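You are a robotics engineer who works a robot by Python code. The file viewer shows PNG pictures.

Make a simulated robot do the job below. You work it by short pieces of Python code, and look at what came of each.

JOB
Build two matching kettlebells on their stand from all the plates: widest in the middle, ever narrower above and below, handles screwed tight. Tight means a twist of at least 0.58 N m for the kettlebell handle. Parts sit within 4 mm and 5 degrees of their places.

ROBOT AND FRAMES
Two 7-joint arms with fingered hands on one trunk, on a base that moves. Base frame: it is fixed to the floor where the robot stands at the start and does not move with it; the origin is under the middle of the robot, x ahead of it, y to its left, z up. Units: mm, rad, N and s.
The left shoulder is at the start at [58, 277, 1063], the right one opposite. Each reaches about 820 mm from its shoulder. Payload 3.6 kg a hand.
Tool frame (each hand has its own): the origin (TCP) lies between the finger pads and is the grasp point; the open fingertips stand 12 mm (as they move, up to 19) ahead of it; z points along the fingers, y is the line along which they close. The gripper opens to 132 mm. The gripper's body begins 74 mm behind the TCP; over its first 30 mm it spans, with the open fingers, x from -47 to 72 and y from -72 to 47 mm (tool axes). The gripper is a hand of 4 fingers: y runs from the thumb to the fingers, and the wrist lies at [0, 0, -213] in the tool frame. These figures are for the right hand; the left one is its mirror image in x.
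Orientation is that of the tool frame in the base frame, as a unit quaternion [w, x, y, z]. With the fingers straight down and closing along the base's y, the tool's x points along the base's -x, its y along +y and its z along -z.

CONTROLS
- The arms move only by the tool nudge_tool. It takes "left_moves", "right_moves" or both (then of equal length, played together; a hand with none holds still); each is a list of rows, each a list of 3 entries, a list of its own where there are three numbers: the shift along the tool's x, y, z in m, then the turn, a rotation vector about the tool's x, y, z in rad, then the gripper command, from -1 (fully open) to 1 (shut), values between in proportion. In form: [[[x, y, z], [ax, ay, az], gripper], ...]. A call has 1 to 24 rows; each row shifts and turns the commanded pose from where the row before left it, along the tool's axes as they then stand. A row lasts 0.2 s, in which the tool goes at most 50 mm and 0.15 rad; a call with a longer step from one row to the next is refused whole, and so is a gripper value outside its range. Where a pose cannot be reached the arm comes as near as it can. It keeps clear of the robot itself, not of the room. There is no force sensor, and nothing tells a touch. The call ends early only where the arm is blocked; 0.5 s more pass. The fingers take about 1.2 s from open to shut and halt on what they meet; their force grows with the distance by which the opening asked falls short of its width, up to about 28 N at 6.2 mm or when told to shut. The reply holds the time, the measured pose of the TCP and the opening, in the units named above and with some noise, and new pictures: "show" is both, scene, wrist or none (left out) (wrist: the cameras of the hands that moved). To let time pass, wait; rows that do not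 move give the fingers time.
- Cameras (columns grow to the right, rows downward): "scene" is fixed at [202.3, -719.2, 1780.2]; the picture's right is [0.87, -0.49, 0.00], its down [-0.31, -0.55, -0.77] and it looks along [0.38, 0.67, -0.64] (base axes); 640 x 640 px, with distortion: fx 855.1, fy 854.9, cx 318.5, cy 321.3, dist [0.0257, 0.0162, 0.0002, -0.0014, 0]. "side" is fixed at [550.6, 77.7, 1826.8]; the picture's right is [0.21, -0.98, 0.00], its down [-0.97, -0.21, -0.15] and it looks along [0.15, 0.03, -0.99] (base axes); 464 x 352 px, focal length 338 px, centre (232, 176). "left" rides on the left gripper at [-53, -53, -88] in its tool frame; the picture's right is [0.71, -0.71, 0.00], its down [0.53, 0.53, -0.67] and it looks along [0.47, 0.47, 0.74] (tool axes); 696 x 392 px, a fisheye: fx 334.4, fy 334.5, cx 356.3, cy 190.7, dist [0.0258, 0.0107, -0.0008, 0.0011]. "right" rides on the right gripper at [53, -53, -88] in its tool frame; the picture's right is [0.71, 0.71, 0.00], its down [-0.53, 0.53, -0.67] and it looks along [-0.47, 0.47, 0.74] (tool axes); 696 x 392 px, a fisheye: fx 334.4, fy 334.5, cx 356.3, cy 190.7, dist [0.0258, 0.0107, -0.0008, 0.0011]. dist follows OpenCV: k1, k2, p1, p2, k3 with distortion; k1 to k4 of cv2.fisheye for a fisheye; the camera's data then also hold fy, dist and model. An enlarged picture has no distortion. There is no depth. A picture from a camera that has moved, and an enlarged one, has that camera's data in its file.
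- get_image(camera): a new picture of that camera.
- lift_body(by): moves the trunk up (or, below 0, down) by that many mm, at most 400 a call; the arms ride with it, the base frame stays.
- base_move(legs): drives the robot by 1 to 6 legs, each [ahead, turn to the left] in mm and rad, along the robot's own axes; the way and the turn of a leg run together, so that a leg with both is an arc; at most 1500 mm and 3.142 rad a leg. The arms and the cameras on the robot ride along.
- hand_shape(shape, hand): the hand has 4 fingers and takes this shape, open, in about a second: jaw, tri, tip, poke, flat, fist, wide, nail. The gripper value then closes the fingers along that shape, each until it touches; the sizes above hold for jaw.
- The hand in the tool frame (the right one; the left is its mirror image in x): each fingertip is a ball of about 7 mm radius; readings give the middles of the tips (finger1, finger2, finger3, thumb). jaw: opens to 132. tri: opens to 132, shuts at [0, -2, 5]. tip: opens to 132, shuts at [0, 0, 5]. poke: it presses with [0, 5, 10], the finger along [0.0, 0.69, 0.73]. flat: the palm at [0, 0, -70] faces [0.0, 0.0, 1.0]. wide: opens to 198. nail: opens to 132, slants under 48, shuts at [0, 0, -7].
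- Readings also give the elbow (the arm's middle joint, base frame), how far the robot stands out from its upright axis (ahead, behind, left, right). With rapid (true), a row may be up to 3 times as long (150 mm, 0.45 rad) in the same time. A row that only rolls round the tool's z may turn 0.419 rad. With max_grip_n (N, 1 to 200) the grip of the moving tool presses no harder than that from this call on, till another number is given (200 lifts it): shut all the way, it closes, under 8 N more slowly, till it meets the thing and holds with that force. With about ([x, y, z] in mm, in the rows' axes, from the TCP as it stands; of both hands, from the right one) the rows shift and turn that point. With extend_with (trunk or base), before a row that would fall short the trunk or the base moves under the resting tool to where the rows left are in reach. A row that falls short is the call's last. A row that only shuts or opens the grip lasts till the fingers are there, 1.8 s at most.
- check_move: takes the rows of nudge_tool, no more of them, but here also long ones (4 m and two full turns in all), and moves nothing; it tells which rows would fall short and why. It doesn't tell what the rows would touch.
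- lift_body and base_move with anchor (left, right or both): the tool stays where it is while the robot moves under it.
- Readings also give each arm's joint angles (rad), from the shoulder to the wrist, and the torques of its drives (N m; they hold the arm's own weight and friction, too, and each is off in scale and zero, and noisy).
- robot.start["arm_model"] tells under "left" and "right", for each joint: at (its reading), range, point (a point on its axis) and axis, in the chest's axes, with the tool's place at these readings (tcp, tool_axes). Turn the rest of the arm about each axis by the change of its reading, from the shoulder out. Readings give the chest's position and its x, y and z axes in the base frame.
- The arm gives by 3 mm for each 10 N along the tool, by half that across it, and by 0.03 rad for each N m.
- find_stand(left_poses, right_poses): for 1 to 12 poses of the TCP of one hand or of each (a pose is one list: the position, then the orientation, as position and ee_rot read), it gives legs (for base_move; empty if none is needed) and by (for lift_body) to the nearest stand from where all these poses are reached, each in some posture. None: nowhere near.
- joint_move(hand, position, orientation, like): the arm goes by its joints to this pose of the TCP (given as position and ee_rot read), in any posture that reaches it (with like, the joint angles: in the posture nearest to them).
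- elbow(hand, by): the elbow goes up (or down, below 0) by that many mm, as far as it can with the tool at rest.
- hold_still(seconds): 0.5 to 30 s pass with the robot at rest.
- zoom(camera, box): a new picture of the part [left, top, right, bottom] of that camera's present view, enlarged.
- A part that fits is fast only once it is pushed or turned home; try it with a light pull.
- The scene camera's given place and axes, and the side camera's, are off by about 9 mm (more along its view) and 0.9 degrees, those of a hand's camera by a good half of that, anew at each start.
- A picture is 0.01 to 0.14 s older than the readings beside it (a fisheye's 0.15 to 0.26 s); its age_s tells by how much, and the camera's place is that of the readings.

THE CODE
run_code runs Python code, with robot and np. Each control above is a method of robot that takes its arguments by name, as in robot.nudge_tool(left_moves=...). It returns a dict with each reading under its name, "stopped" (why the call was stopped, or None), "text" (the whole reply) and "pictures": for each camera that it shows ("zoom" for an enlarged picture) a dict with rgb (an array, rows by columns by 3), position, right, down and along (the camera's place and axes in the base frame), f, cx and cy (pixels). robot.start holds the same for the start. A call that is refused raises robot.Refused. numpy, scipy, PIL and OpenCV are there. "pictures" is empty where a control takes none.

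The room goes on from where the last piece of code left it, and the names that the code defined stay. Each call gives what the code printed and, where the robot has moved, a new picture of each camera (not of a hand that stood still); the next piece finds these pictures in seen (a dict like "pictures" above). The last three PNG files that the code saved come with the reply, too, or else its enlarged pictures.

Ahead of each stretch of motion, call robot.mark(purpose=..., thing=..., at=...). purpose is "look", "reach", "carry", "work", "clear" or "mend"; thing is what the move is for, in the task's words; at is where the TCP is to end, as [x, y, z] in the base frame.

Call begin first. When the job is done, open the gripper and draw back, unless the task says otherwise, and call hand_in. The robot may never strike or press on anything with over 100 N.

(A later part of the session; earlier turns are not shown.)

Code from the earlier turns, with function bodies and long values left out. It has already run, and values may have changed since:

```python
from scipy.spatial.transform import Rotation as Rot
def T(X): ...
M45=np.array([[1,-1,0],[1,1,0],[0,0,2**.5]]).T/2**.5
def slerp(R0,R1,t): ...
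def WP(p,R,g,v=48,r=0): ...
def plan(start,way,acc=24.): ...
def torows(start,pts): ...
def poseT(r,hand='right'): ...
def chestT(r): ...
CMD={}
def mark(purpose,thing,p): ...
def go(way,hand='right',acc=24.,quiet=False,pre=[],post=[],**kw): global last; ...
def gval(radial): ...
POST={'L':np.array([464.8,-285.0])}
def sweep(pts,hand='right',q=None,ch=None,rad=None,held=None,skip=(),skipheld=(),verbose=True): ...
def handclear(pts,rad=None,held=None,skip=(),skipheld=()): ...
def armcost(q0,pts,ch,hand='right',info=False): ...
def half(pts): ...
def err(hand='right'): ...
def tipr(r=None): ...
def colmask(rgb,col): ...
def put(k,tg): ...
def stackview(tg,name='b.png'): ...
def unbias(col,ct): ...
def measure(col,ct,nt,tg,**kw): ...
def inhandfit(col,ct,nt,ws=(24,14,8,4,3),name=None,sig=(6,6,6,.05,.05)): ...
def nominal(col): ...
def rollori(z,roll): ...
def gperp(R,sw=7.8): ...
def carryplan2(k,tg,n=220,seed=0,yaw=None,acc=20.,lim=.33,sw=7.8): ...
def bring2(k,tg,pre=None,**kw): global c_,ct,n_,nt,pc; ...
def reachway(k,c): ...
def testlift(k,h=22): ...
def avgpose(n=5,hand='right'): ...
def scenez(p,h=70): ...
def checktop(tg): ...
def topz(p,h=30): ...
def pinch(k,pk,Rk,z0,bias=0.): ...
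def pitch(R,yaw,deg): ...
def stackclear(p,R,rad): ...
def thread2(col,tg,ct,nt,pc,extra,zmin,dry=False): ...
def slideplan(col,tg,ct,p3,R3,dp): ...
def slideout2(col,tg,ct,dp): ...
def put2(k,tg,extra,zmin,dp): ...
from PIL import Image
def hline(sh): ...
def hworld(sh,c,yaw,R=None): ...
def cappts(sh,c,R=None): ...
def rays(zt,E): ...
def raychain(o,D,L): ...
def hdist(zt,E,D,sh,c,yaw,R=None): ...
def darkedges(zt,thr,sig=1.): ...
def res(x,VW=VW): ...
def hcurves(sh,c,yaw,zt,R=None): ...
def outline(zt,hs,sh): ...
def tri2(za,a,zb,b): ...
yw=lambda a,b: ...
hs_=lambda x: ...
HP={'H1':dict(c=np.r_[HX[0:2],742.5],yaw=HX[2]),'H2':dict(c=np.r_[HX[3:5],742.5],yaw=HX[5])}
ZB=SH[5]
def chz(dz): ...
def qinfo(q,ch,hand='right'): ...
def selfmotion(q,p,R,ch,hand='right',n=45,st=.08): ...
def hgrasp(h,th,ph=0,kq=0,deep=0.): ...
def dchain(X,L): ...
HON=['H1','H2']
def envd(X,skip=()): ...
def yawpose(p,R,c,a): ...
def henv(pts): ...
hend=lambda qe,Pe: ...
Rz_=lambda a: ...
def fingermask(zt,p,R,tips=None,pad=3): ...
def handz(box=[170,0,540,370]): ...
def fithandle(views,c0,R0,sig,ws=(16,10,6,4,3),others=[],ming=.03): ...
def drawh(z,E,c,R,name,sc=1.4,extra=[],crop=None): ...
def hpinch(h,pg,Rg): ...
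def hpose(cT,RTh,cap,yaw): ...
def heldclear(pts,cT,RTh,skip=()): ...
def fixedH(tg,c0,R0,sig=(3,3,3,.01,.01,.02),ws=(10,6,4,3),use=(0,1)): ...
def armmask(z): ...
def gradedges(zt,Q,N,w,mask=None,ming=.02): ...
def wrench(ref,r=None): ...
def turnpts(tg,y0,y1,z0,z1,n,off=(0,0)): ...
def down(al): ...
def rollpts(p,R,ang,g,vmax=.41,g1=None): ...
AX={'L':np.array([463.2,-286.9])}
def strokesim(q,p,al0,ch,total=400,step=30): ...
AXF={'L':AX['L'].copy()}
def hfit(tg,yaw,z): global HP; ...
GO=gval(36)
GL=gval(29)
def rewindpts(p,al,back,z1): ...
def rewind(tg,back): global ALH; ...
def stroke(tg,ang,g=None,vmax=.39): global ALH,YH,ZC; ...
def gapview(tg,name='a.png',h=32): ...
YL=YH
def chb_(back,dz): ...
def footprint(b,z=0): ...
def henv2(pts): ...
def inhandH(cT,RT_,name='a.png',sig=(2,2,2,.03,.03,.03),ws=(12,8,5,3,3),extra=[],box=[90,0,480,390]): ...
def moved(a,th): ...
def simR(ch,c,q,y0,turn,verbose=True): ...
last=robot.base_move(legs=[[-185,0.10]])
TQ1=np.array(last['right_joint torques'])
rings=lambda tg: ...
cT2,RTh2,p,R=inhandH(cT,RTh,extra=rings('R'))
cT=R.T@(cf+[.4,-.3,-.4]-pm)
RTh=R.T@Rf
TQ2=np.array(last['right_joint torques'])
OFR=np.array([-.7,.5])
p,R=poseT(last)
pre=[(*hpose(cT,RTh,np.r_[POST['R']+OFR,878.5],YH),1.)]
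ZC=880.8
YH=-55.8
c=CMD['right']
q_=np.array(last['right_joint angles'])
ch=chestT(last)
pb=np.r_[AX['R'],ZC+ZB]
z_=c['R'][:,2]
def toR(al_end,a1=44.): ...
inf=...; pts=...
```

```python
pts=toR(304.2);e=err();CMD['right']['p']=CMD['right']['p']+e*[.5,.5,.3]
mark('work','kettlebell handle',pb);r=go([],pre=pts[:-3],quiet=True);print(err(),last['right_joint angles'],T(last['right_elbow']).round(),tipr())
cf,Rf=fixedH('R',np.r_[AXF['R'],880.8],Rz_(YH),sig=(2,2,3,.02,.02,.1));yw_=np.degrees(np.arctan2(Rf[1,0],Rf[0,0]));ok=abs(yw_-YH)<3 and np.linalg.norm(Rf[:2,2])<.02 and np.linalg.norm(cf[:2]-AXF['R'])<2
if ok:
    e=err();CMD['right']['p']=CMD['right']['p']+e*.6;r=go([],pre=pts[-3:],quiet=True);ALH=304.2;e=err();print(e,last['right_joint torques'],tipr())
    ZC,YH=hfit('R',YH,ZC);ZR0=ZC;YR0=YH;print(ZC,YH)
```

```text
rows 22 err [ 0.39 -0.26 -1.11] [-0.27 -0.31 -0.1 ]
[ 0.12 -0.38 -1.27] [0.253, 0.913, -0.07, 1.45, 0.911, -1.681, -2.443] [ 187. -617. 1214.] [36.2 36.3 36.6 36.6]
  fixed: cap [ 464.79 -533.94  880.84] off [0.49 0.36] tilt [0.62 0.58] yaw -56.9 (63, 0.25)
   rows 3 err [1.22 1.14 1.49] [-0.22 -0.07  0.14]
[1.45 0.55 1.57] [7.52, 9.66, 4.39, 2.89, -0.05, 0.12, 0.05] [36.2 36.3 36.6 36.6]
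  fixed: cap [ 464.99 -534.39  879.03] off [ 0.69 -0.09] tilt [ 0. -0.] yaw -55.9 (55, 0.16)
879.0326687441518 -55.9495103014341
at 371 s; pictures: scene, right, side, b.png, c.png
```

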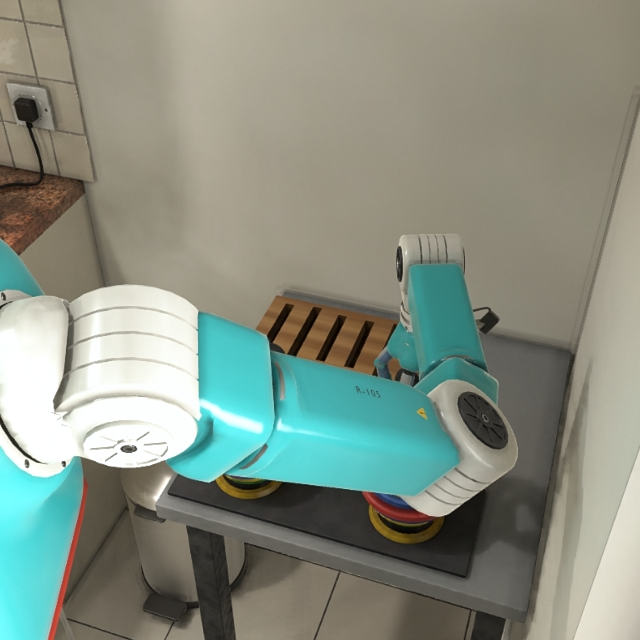

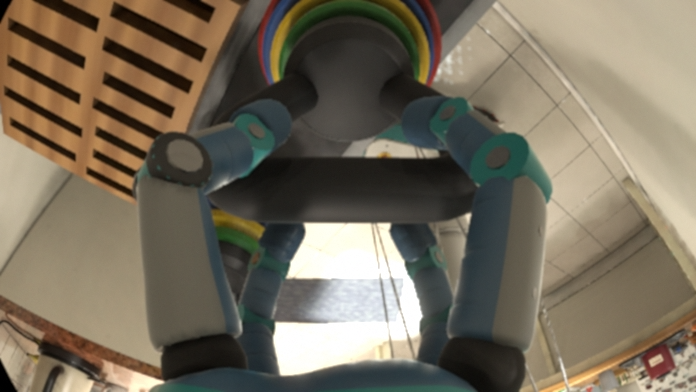

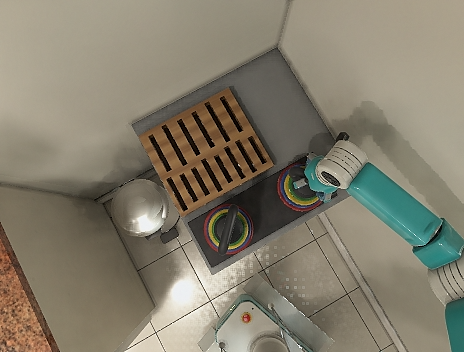

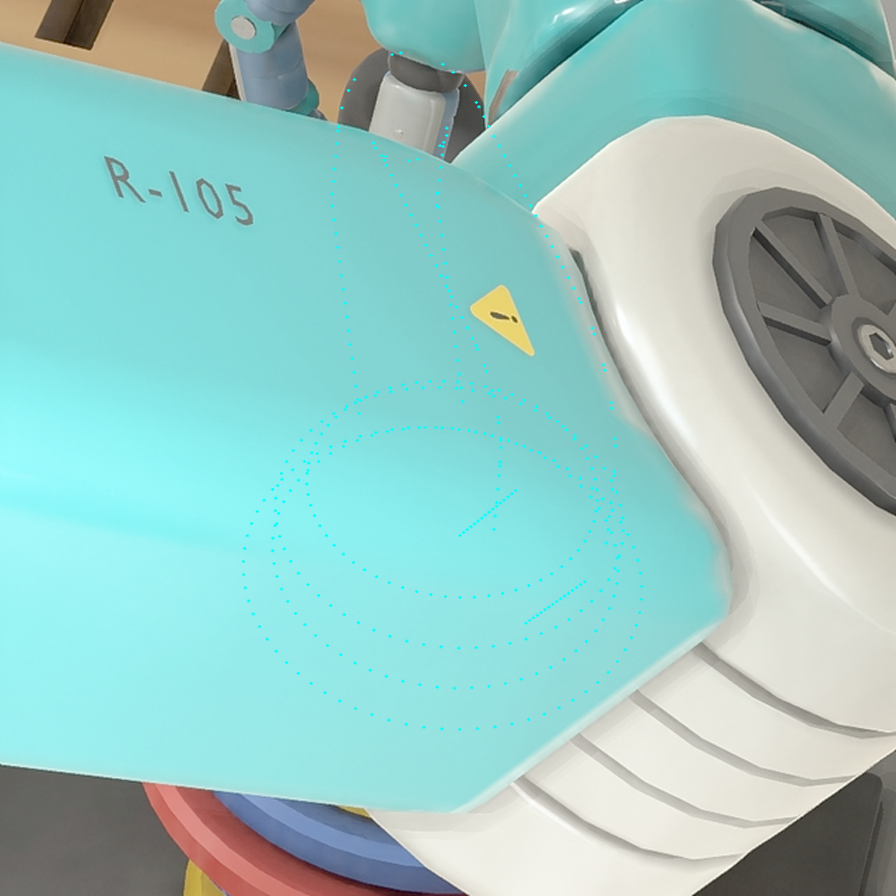

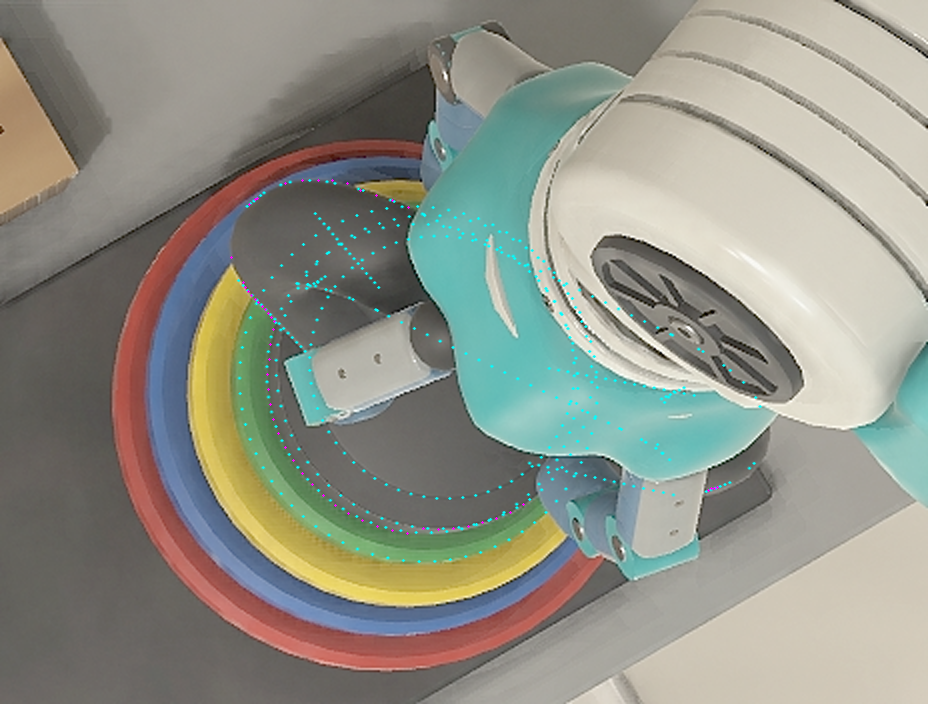

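```python
ZC=880.8;stroke('R',362);zs=gapview('R')
```

```text
rows 19 err [ 0.15 -0.98 -0.11] [ 0.04 -0.11  0.04]
  turned [0.757, 0.047, 1.283, 1.41, -0.649, -1.744, 2.644] [-0.22, -0.29, 0.09] [28.3 28.  28.  29. ] [ 237. -360. 1175.]
  fixed: cap [ 465.   -534.37  878.5 ] off [ 0.7  -0.07] tilt [ 0.   -0.01] yaw -60.1 (88, 0.36)
  z 878.5 yaw -420.1 lag -2.3 t 376.0
at 376 s; pictures: scene, right, side, b.png, c.png, a.png
```

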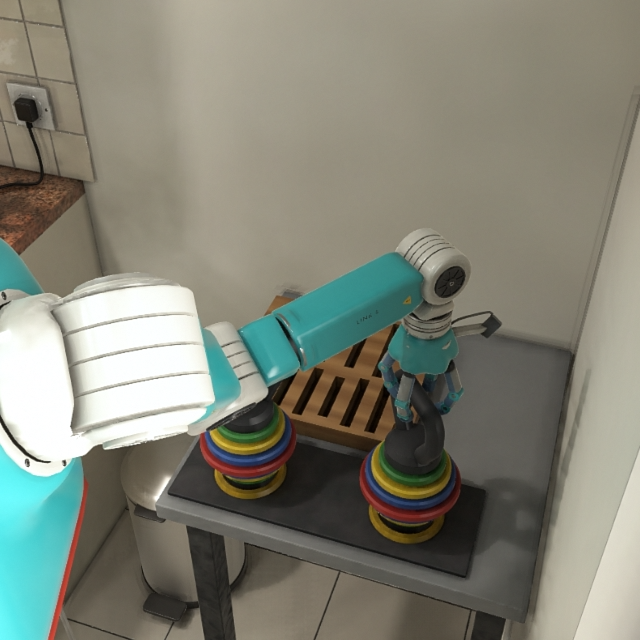

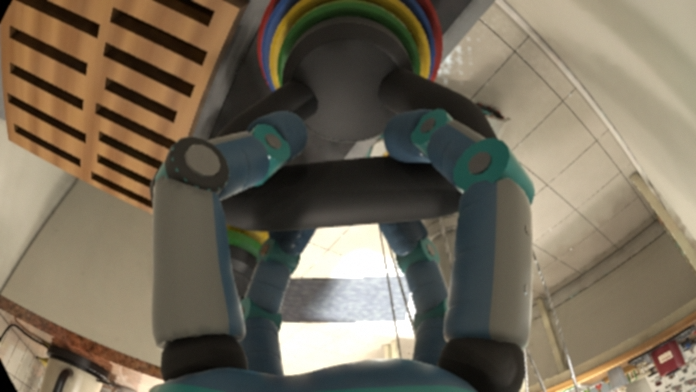

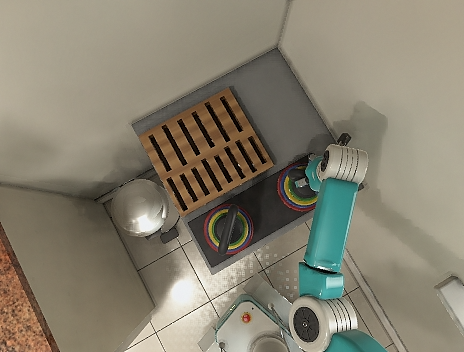

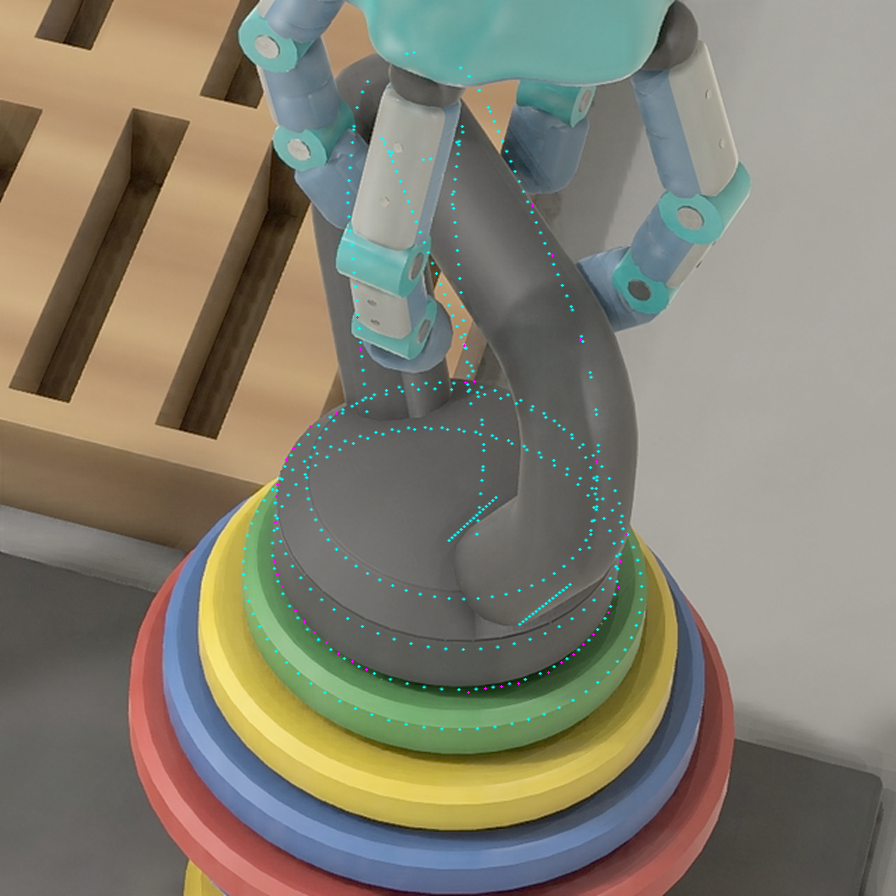

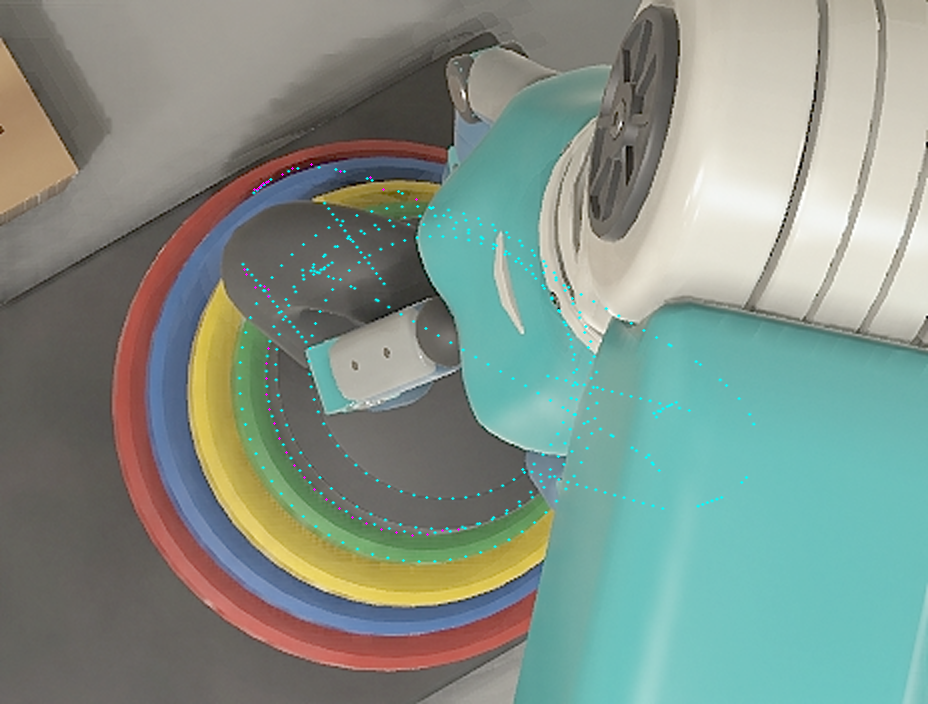

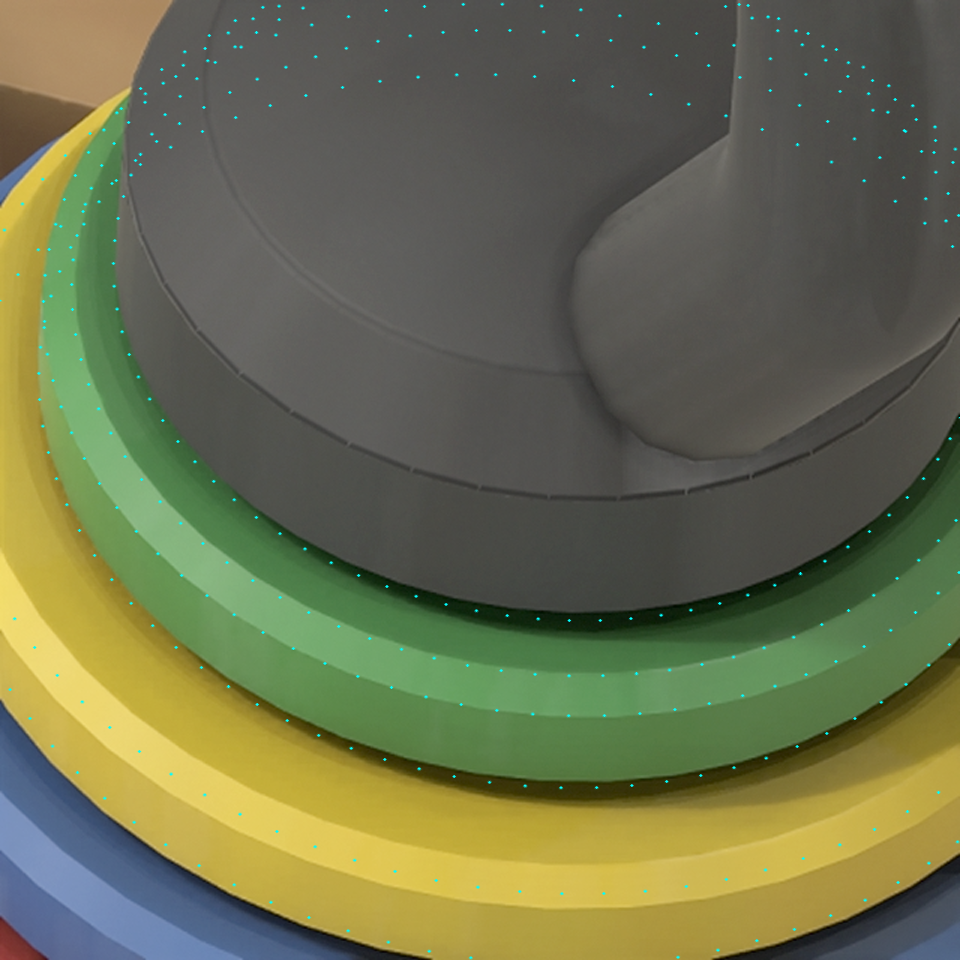

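```python
ZC,YH=hfit('R',ALH-360+8,879.4);print(ZC,YH,ALH,(YH-ALH+45)%90-45)
def stroke(tg,ang,g=None,vmax=.39,lag=8):
    global ALH,YH,ZC
    c=CMD['right'];p_=c['p'].copy();e=err();g=GL if g is None else g;c['p']=c['p']+e*[.6,.6,0]*(np.linalg.norm(e[:2])>1.3);l0=(YH-ALH+45)%90-45
    r=go([],pre=[(p_,c['R'],g)]+rollpts(p_,c['R'],np.radians(ang),g,vmax=vmax),quiet=True);ALH-=ang;print('  turned',last['right_joint angles'],last['right_joint torques'][4:],tipr(),T(last['right_elbow']).round())
    ZC,YH=hfit(tg,YH-ang-l0+lag,ZC-ang/205);print('  z',round(ZC,2),'yaw',round(YH,1),'lag',round((YH-ALH+45)%90-45,1),'turned in all',round(3.1-YH),'t',last['clock']);return r['stopped'] is None
HP['H2']=dict(c=np.r_[AX['R'],ZC],yaw=np.radians(YH));rw=rewindpts(CMD['right']['p'],ALH,367,ZC+ZB-2);inf=armcost(np.array(last['right_joint angles']),rw,chestT(last),info=True);print(inf,round(handclear(half(rw))['H2'],1))
if 3<(YH-ALH+45)%90-45<12 and inf['edge']>-705 and rewind('R',367): stroke('R',367);zs=gapview('R')
```

```text
fixed: cap [ 464.99 -534.38  879.16] off [ 0.69 -0.08] tilt [ 0.   -0.01] yaw -50.1 (151, 0.24)
879.1589599013113 -410.11373708127195 -57.80000000000001 7.686262918728062
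{'margin': array([1.41, 0.45, 1.29, 1.05, 1.96, 0.02, 0.3 ]), 'edge': -683, 'torso': 51, 'arm': 149, 'dqmax': np.float64(0.36), 'qend': array([ 0.25,  0.87, -0.1 ,  1.37,  0.87, -1.61, -2.71]), 'elbow': array([ 185., -608., 1205.])} 2.4
   rows 22 err [-1.6   0.96  1.93] [ 0.04 -0.11  0.22]
  rewound [-1.26  0.25  1.51] [0.243, 0.859, -0.077, 1.389, 0.86, -1.627, -2.71] [-0.06, 0.1, 0.01] [35.9 36.  36.7 35.6] [ 183. -607. 1203.]
   rows 19 err [-0.82 -0.27  0.23] [ 0.04 -0.11 -0.12]
  turned [0.761, 0.044, 1.293, 1.414, -0.654, -1.737, 2.637] [-0.38, -0.42, 0.13] [27.  28.9 27.6 28.9] [ 236. -357. 1174.]
  fixed: cap [ 464.99 -534.37  877.25] off [ 0.69 -0.07] tilt [ 0.   -0.01] yaw -50.9 (157, 0.24)
  z 877.25 yaw -770.9 lag 6.9 turned in all 774 t 385.6
at 386 s; pictures: scene, side, b.png, c.png, a.png
```

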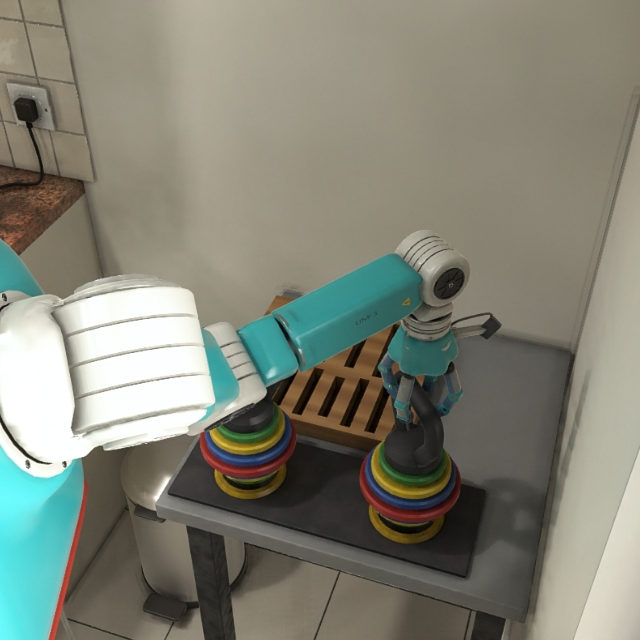

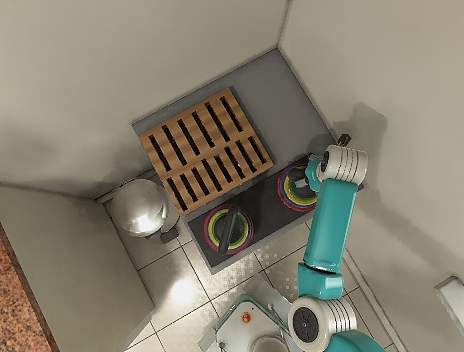

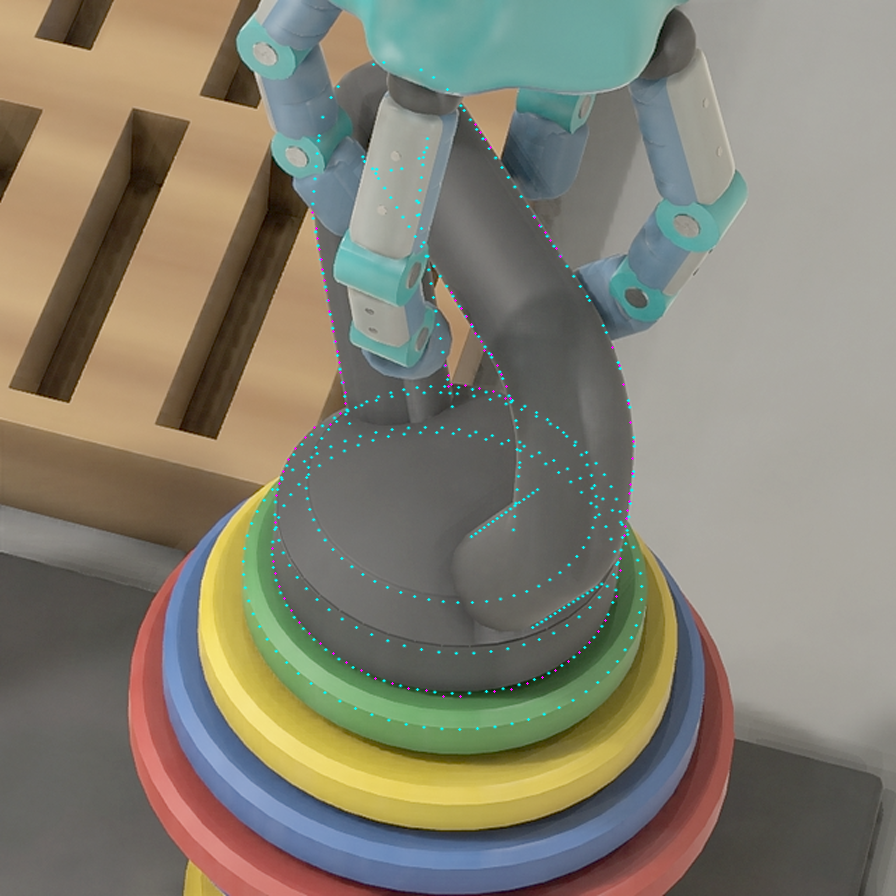

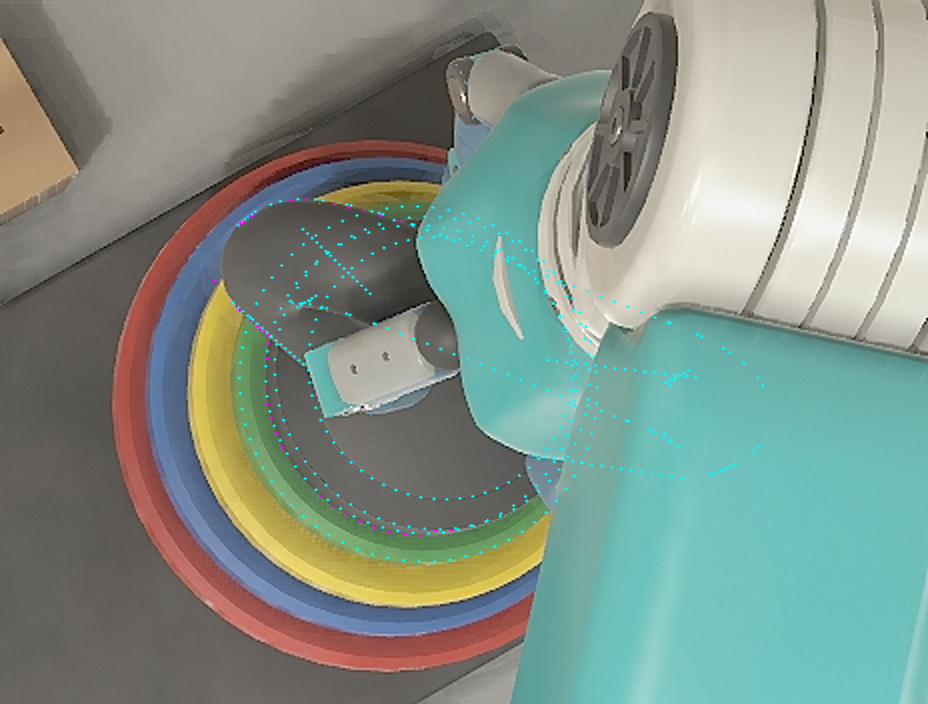

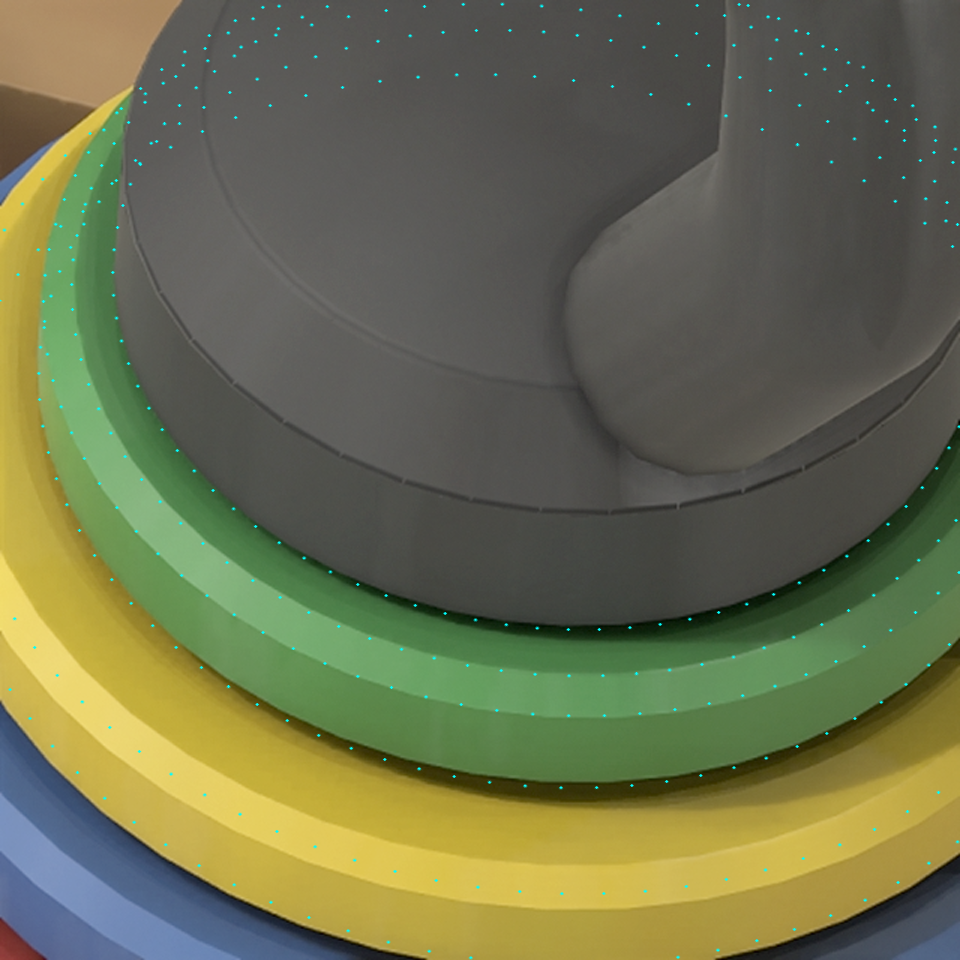

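```python
def creep(tg,step,lim=.85,jmax=2.93):
    global ALH
    while last['right_joint torques'][6]<lim:
        tq=last['right_joint torques'][6];s=step if tq<.25 else 8 if tq<.6 else 5
        if last['right_joint angles'][6]+np.radians(s)>jmax: print('wrist at its end');return False
        c=CMD['right'];r=go([],pre=[(c['p'],c['R']@Rot.from_euler('z',np.radians(s)).as_matrix(),c['g'])],quiet=True);ALH-=s;print('    al',round(ALH,1),'tq',last['right_joint torques'][4:],'j7',last['right_joint angles'][6],tipr())
        if r['stopped']: return False
    return True
if rewind('R',367) and stroke('R',290):
    ALs=ALH;ok=creep('R',20);ZC,YH=hfit('R',YH-(ALs-ALH)+8,ZC);print(ok,ZC,YH,'lag',round((YH-ALH+45)%90-45,1),'in all',3.1-YH);zs=gapview('R')
```

```text
rows 22 err [-2.8   0.81 -0.46] [-0.11 -0.04  0.11]
  rewound [-1.98  0.57  0.15] [0.243, 0.86, -0.084, 1.384, 0.864, -1.618, -2.71] [-0.14, 0.03, 0.01] [36.  35.9 35.  36.1] [ 182. -608. 1202.]
   rows 15 err [ 0.34  0.45 -0.26] [-0.06 -0.1  -0.01]
  turned [0.593, 0.122, 1.018, 1.395, -0.398, -1.827, 1.482] [-0.16, -0.17, 0.06] [29.4 28.2 28.3 28. ] [ 215. -396. 1148.]
  fixed: cap [ 464.97 -534.38  876.69] off [ 0.67 -0.08] tilt [ 0.01 -0.01] yaw 30.1 (210, 0.16)
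  z 876.69 yaw -1049.9 lag 10.9 turned in all 1053 t 393.9
   rows 1 err [ 0.07  0.29 -0.96] [0.16 0.   0.35]
    al -0.8 tq [-0.1, -0.22, 0.03] j7 1.766 [28.4 28.2 29.1 28. ]
   rows 1 err [-0.03  0.78 -1.46] [ 0.16 -0.02  0.57]
    al -20.8 tq [-0.01, -0.23, 0.32] j7 2.058 [29.1 28.2 29.1 28. ]
   rows 1 err [ 0.04  0.71 -1.46] [-0.01 -0.41  0.79]
    al -28.8 tq [-0.15, -0.32, 0.34] j7 2.171 [29.1 28.2 29.1 28. ]
   rows 1 err [-0.32 -0.31 -0.66] [0.1  0.05 0.85]
    al -36.8 tq [-0.06, 0.0, 0.22] j7 2.295 [29.1 28.2 28.8 28. ]
   rows 1 err [-0.6  -0.32 -0.76] [-0.11 -0.04  1.24]
    al -56.8 tq [-0.23, -0.41, 0.62] j7 2.588 [30.1 28.2 30.  28. ]
   rows 1 err [-0.59 -0.46 -1.16] [0.08 0.14 1.56]
    al -61.8 tq [0.07, -0.38, 0.79] j7 2.662 [30.1 28.2 30.  28. ]
   rows 1 err [ 1.08 -0.07 -1.16] [0.2  0.16 2.17]
    al -66.8 tq [-0.36, -0.57, 0.93] j7 2.707 [30.2 28.2 30.  28. ]
  fixed: cap [ 464.99 -534.35  875.85] off [ 0.69 -0.05] tilt [ 0.   -0.02] yaw -48.2 (163, 0.23)
True 875.8526068853408 -1128.2166204450239 lag 18.6 in all 1131.3166204450238
at 399 s; pictures: scene, right, side, b.png, c.png, a.png
```

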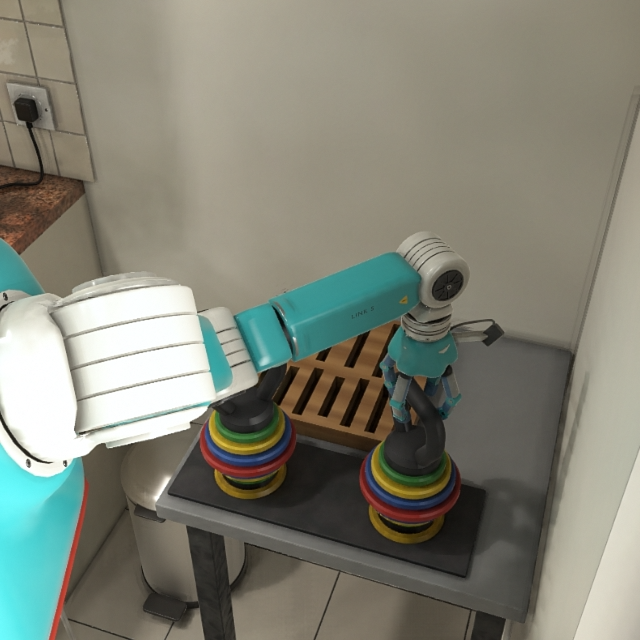

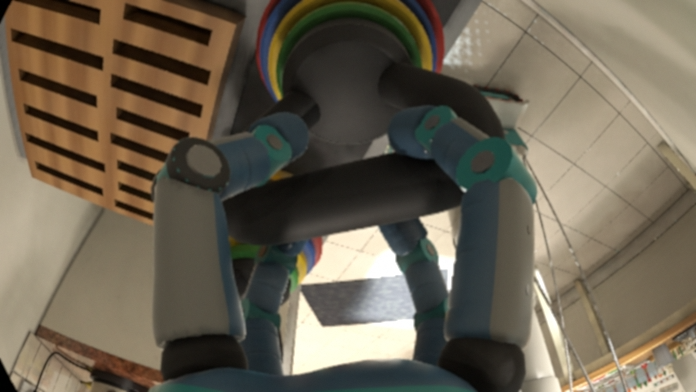

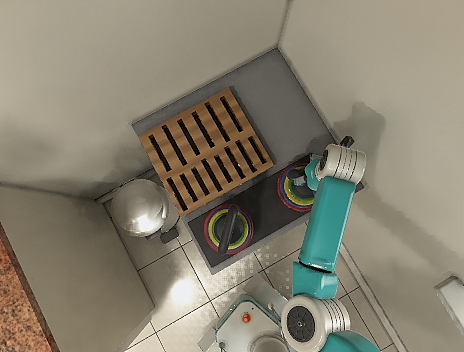

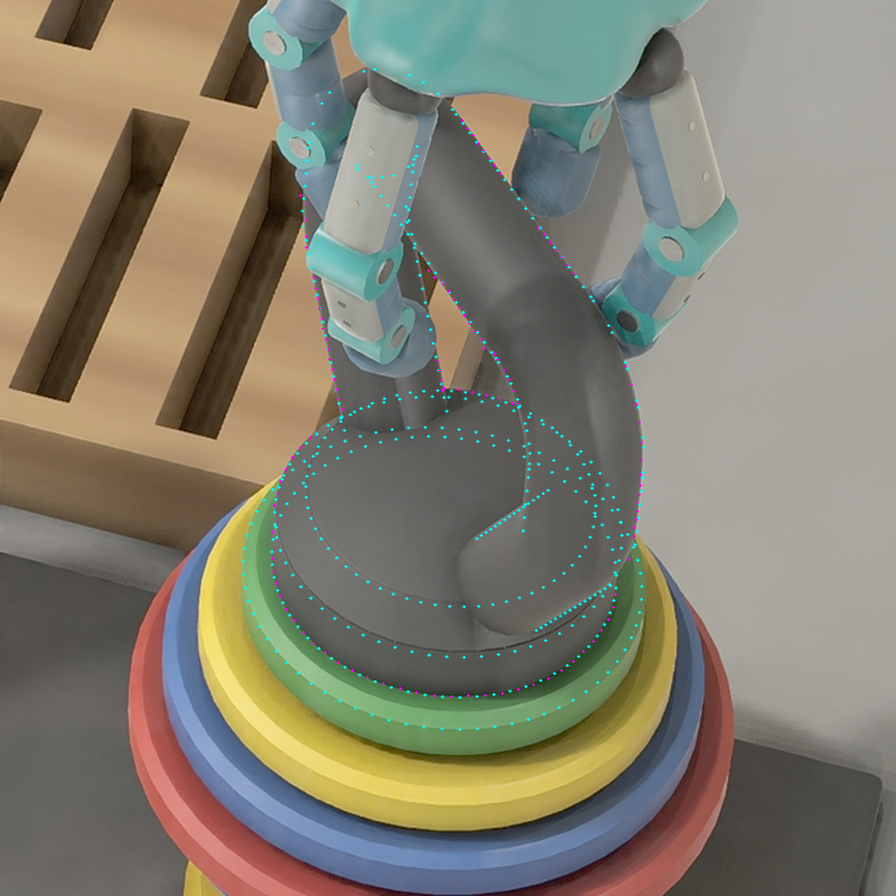

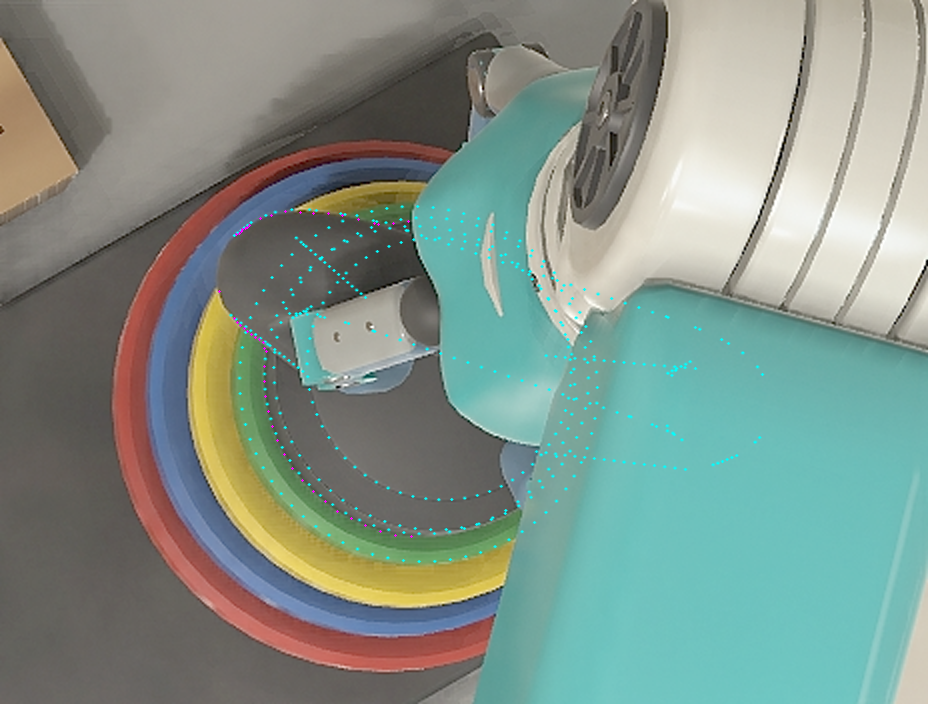

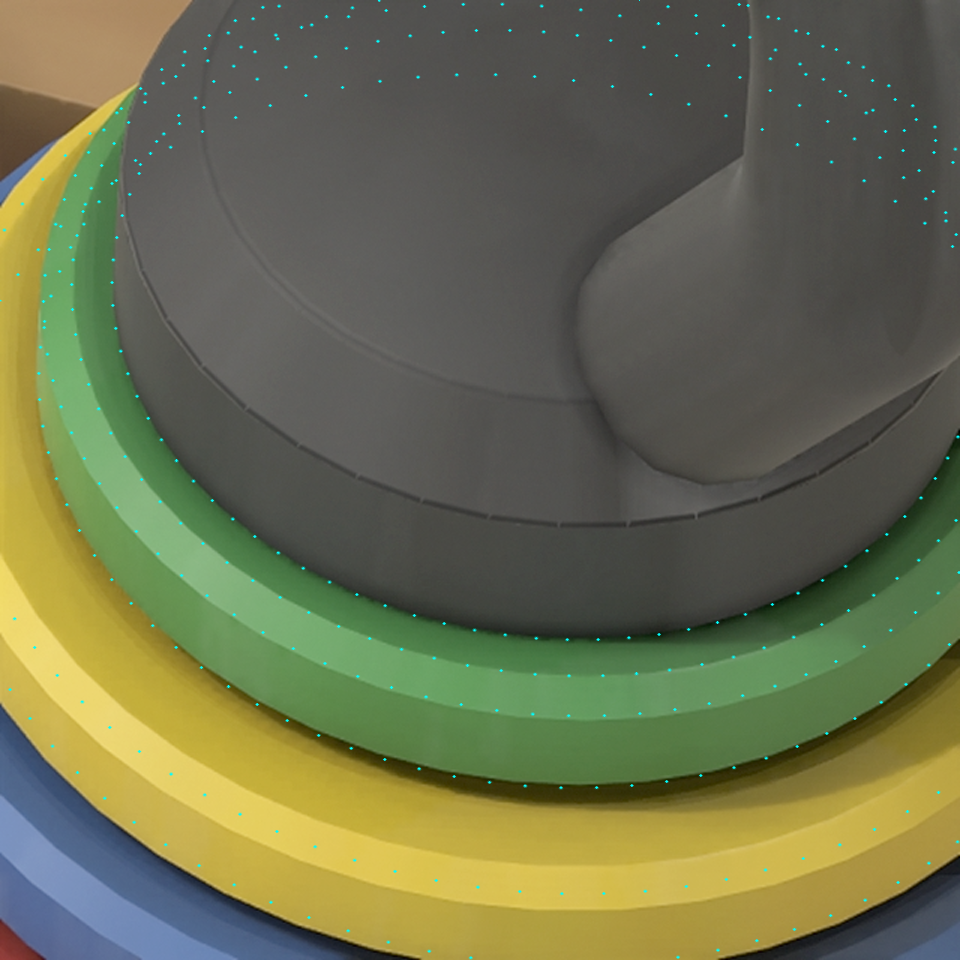

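```python
HP['H2']=dict(c=np.r_[AX['R'],875.5],yaw=np.radians(YH));YR=YH;c=CMD['right'];p_=c['p'].copy();ALn=ALH+17;q_=np.array(last['right_joint angles'])
first=[(p_,down(ALH+8),gval(33)),(p_+[0,0,2],down(ALn),gval(38))];st=WP(*first[-1])
Rend=Rot.from_euler('y',-28,degrees=True).as_matrix()@down(ALn+25)
way=[WP(p_+[0,0,48],down(ALn),gval(42),v=24,r=16),WP([350,-470,1110],Rend,-1,v=42)];pts=first+plan(st,way);inf=armcost(q_,pts,chestT(last),info=True);print(len(pts),inf);_,bad,ev,b=sweep(pts[1:]);txt=robot.check_move(right_moves=torows(c,pts))['text'].split('\n')[0];print(txt)
if not bad and inf['margin'].min()>0 and inf['torso']>15 and inf['edge']>-700 and 'every row' in txt:
    mark('clear','kettlebell handle',way[-1]['p']);r=go([],pre=pts,quiet=True);print(last['right_grip_width'],last['right_joint angles'])
    for t_,y_,nm in(('L',YL,'a.png'),('R',YR,'d.png')):
        c1,R1=fixedH(t_,np.r_[AXF[t_],876.],Rz_(y_),sig=(2,2,3,.02,.02,.1));Image.open('b.png').save(nm)
    zs=scenez(np.r_[464,-410,850],170);Image.fromarray(zs['rgb']).resize((1100,1100),Image.BICUBIC).save('e.png')
```

```text
10 {'margin': array([ 1.78, -0.03,  1.19,  0.03,  2.13,  0.09,  0.39]), 'edge': -420, 'torso': -31, 'arm': 151, 'dqmax': np.float64(0.22), 'qend': array([ 0.63, -0.43,  1.21,  2.48, -0.39, -1.91,  1.86]), 'elbow': array([ 128., -251., 1153.])}
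  sweep bad 0 elbow edge v -420 end elbow [ 118. -269. 1138.] jmargin 0.0 2 hand-H2:7@0 hand-postR:87@0 hand-stackR:96@0 hand-wall:127@0 hand-H1:150@0 arm-H2:153@0
right hand would fall short: row 8, 9, 10 (row 8: the arm would meet the robot's body; short by 9.0 mm and 0.035 rad; another posture of the arm reaches the last pose; with extend_with the robot looks for a place from which the rows are in reach)
at 399 s; pictures: scene, side
```

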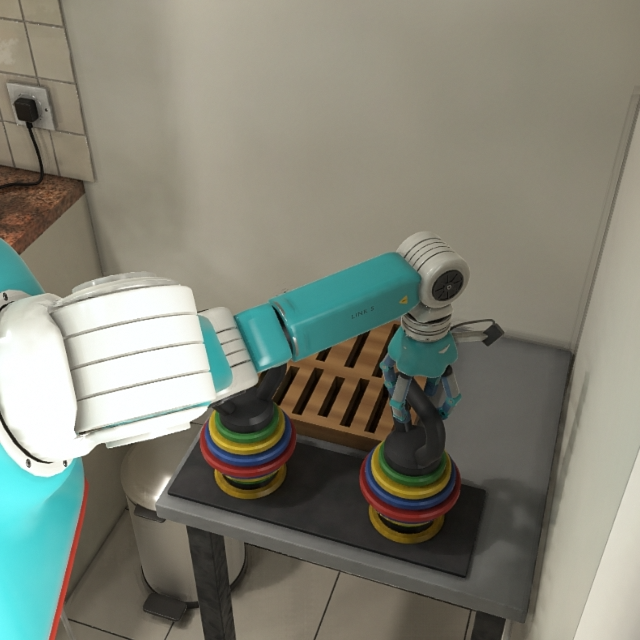

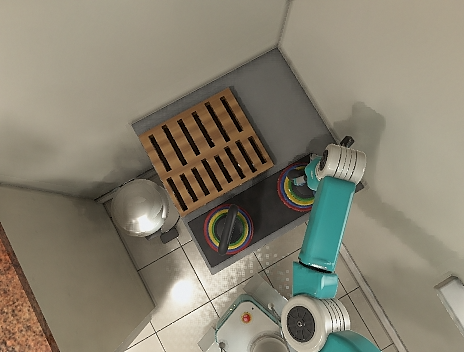

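```python
q_=np.array(last['right_joint angles']);p_=CMD['right']['p'].copy();ch=chestT(last)
first=[(p_,down(ALH+8),gval(33)),(p_+[0,0,2],down(ALH+17),gval(38))]
st=WP(*first[-1])
res=[]
import itertools
for (du,dv,dz,dal,tilt) in itertools.product([0,-30,-60],[0,-20,25],[110,140],[17,35,55],[0,12]):
    R=Rot.from_rotvec([0,-np.radians(tilt),0]).as_matrix()@down(ALH+dal)
    way=[WP(p_+[0,0,55],down(ALH+17),gval(42),v=30,r=18),WP(p_+[du,dv,dz],R,-1,v=40)]
    pts=first+plan(st,way)
    try:
        c,qe,Pe=armcost(q_,pts,ch)
    except Exception as e:
        continue
    res.append((c,du,dv,dz,dal,tilt,pts))
res.sort(key=lambda x:x[0])
for r_ in res[:10]:
    print(np.round(r_[0],1),r_[1:6],armcost(q_,r_[6],ch,info=True))
```

```text
4.3 (0, 25, 110, 17, 12) {'margin': array([1.95, 0.33, 1.19, 0.7 , 2.12, 0.14, 0.39]), 'edge': -420, 'torso': 33, 'arm': 151, 'dqmax': np.float64(0.14), 'qend': array([ 0.88, -0.07,  1.28,  1.81, -0.69, -1.87,  2.36]), 'elbow': array([ 240., -307., 1197.])}
4.8 (0, 0, 110, 17, 12) {'margin': array([1.95, 0.39, 1.19, 0.73, 2.12, 0.13, 0.39]), 'edge': -420, 'torso': 42, 'arm': 151, 'dqmax': np.float64(0.14), 'qend': array([ 0.87, -0.01,  1.3 ,  1.79, -0.67, -1.88,  2.33]), 'elbow': array([ 248., -325., 1197.])}
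5.1 (0, -20, 110, 17, 12) {'margin': array([1.95, 0.43, 1.19, 0.76, 2.12, 0.12, 0.39]), 'edge': -420, 'torso': 49, 'arm': 151, 'dqmax': np.float64(0.14), 'qend': array([ 0.86,  0.04,  1.32,  1.76, -0.65, -1.88,  2.3 ]), 'elbow': array([ 254., -341., 1197.])}
6.6 (0, 25, 110, 35, 12) {'margin': array([1.95, 0.34, 1.19, 0.7 , 2.12, 0.1 , 0.39]), 'edge': -420, 'torso': 34, 'arm': 151, 'dqmax': np.float64(0.14), 'qend': array([ 0.83, -0.06,  1.21,  1.81, -0.64, -1.91,  2.1 ]), 'elbow': array([ 235., -318., 1187.])}
7.1 (0, 0, 110, 35, 12) {'margin': array([1.95, 0.4 , 1.19, 0.73, 2.12, 0.09, 0.39]), 'edge': -420, 'torso': 44, 'arm': 151, 'dqmax': np.float64(0.14), 'qend': array([ 0.82,  0.  ,  1.24,  1.78, -0.61, -1.91,  2.07]), 'elbow': array([ 242., -336., 1186.])}
7.2 (-30, 25, 110, 17, 12) {'margin': array([1.95, 0.28, 1.19, 0.57, 2.12, 0.09, 0.39]), 'edge': -420, 'torso': 24, 'arm': 151, 'dqmax': np.float64(0.19), 'qend': array([ 0.85, -0.12,  1.28,  1.94, -0.69, -1.92,  2.31]), 'elbow': array([ 226., -299., 1188.])}
7.3 (0, -20, 110, 35, 12) {'margin': array([1.95, 0.43, 1.19, 0.76, 2.12, 0.09, 0.39]), 'edge': -420, 'torso': 49, 'arm': 151, 'dqmax': np.float64(0.14), 'qend': array([ 0.81,  0.05,  1.26,  1.76, -0.59, -1.92,  2.04]), 'elbow': array([ 248., -351., 1187.])}
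7.9 (-30, 0, 110, 17, 12) {'margin': array([1.95, 0.34, 1.19, 0.6 , 2.12, 0.08, 0.39]), 'edge': -420, 'torso': 34, 'arm': 151, 'dqmax': np.float64(0.18), 'qend': array([ 0.84, -0.06,  1.31,  1.91, -0.66, -1.93,  2.27]), 'elbow': array([ 235., -318., 1186.])}
8.3 (-30, -20, 110, 17, 12) {'margin': array([1.95, 0.39, 1.19, 0.63, 2.12, 0.07, 0.39]), 'edge': -420, 'torso': 42, 'arm': 151, 'dqmax': np.float64(0.17), 'qend': array([ 0.83, -0.01,  1.33,  1.88, -0.65, -1.93,  2.25]), 'elbow': array([ 241., -333., 1186.])}
8.7 (0, 25, 140, 17, 12) {'margin': array([1.95, 0.35, 1.19, 0.67, 2.12, 0.07, 0.39]), 'edge': -420, 'torso': 38, 'arm': 151, 'dqmax': np.float64(0.14), 'qend': array([ 0.92, -0.05,  1.25,  1.84, -0.73, -1.94,  2.35]), 'elbow': array([ 251., -309., 1208.])}
at 399 s; pictures: none, as the robot has not moved
```

```python
cands={}
for (du,dv,dz,dal,tilt) in [(0,0,120,17,15),(-10,0,120,17,20),(0,0,110,17,12)]:
    R=Rot.from_rotvec([0,-np.radians(tilt),0]).as_matrix()@down(ALH+dal)
    way=[WP(p_+[0,0,55],down(ALH+17),gval(42),v=30,r=18),WP(p_+[du,dv,dz],R,-1,v=40)]
    pts=first+plan(st,way);cands[(du,dv,dz,dal,tilt)]=pts
    print((du,dv,dz,dal,tilt),len(pts),armcost(q_,pts,ch,info=True),R[:,2])
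    sweep(pts)
    print(robot.check_move(right_moves=torows(CMD['right'],pts))['text'][:400])
    for p,R,g in pts: print('   ',p.round(),round(g,2))
```

```text
(0, 0, 120, 17, 15) 7 {'margin': array([1.95, 0.38, 1.19, 0.67, 2.12, 0.13, 0.39]), 'edge': -420, 'torso': 40, 'arm': 151, 'dqmax': np.float64(0.14), 'qend': array([ 0.88, -0.03,  1.31,  1.84, -0.64, -1.88,  2.31]), 'elbow': array([ 247., -322., 1197.])} [ 0.26  0.   -0.97]
  sweep bad 0 elbow edge v -420 end elbow [ 247. -322. 1197.] jmargin 0.13 6 hand-H2:-0@0 hand-postR:84@0 hand-stackR:94@0 hand-wall:120@0 hand-H1:150@1 arm-H2:151@0
every row is in reach
right fingertips at the last pose, as now bent (base frame): [[721.0, -117.0, 1098.0], [681.0, -109.0, 1091.0], [685.0, -69.0, 1099.0], [724.0, -77.0, 1106.0]]
    [ 465. -534.  982.] 0.21
    [ 465. -534.  984.] 0.06
    [ 465. -534. 1001.] 0.02
    [ 465. -534. 1031.] -0.07
    [ 465. -534. 1063.] -0.44
    [ 465. -534. 1090.] -0.82
    [ 465. -534. 1102.] -1.0
(-10, 0, 120, 17, 20) 8 {'margin': array([1.95, 0.33, 1.19, 0.57, 2.12, 0.16, 0.39]), 'edge': -420, 'torso': 32, 'arm': 151, 'dqmax': np.float64(0.14), 'qend': array([ 0.85, -0.08,  1.33,  1.95, -0.56, -1.85,  2.28]), 'elbow': array([ 234., -312., 1189.])} [ 0.34  0.   -0.94]
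  sweep bad 0 elbow edge v -420 end elbow [ 234. -312. 1189.] jmargin 0.16 6 hand-H2:-0@0 hand-postR:84@0 hand-stackR:94@0 hand-wall:120@0 hand-H1:150@1 arm-H2:151@0
every row is in reach
right fingertips at the last pose, as now bent (base frame): [[713.0, -123.0, 1098.0], [674.0, -115.0, 1089.0], [677.0, -75.0, 1099.0], [717.0, -83.0, 1108.0]]
    [ 465. -534.  982.] 0.21
    [ 465. -534.  984.] 0.06
    [ 465. -534. 1000.] 0.02
    [ 465. -534. 1028.] -0.05
    [ 462. -534. 1054.] -0.31
    [ 459. -534. 1075.] -0.61
    [ 456. -534. 1094.] -0.88
    [ 455. -534. 1102.] -1.0
(0, 0, 110, 17, 12) 7 {'margin': array([1.95, 0.39, 1.19, 0.73, 2.12, 0.13, 0.39]), 'edge': -420, 'torso': 42, 'arm': 151, 'dqmax': np.float64(0.14), 'qend': array([ 0.87, -0.01,  1.3 ,  1.79, -0.67, -1.88,  2.33]), 'elbow': array([ 248., -325., 1197.])} [ 0.21  0.   -0.98]
  sweep bad 0 elbow edge v -420 end elbow [ 248. -326. 1197.] jmargin 0.13 6 hand-H2:-0@0 hand-postR:84@0 hand-stackR:94@0 hand-wall:120@0 hand-H1:150@1 arm-H2:151@0
every row is in reach
right fingertips at the last pose, as now bent (base frame): [[720.0, -117.0, 1088.0], [680.0, -109.0, 1082.0], [684.0, -69.0, 1089.0], [724.0, -76.0, 1094.0]]
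    [ 465. -534.  982.] 0.21
    [ 465. -534.  984.] 0.06
    [ 465. -534.  999.] 0.03
    [ 465. -534. 1026.] -0.04
    [ 465. -534. 1056.] -0.39
    [ 465. -534. 1081.] -0.81
    [ 465. -534. 1092.] -1.0
at 399 s; pictures: scene, side
```

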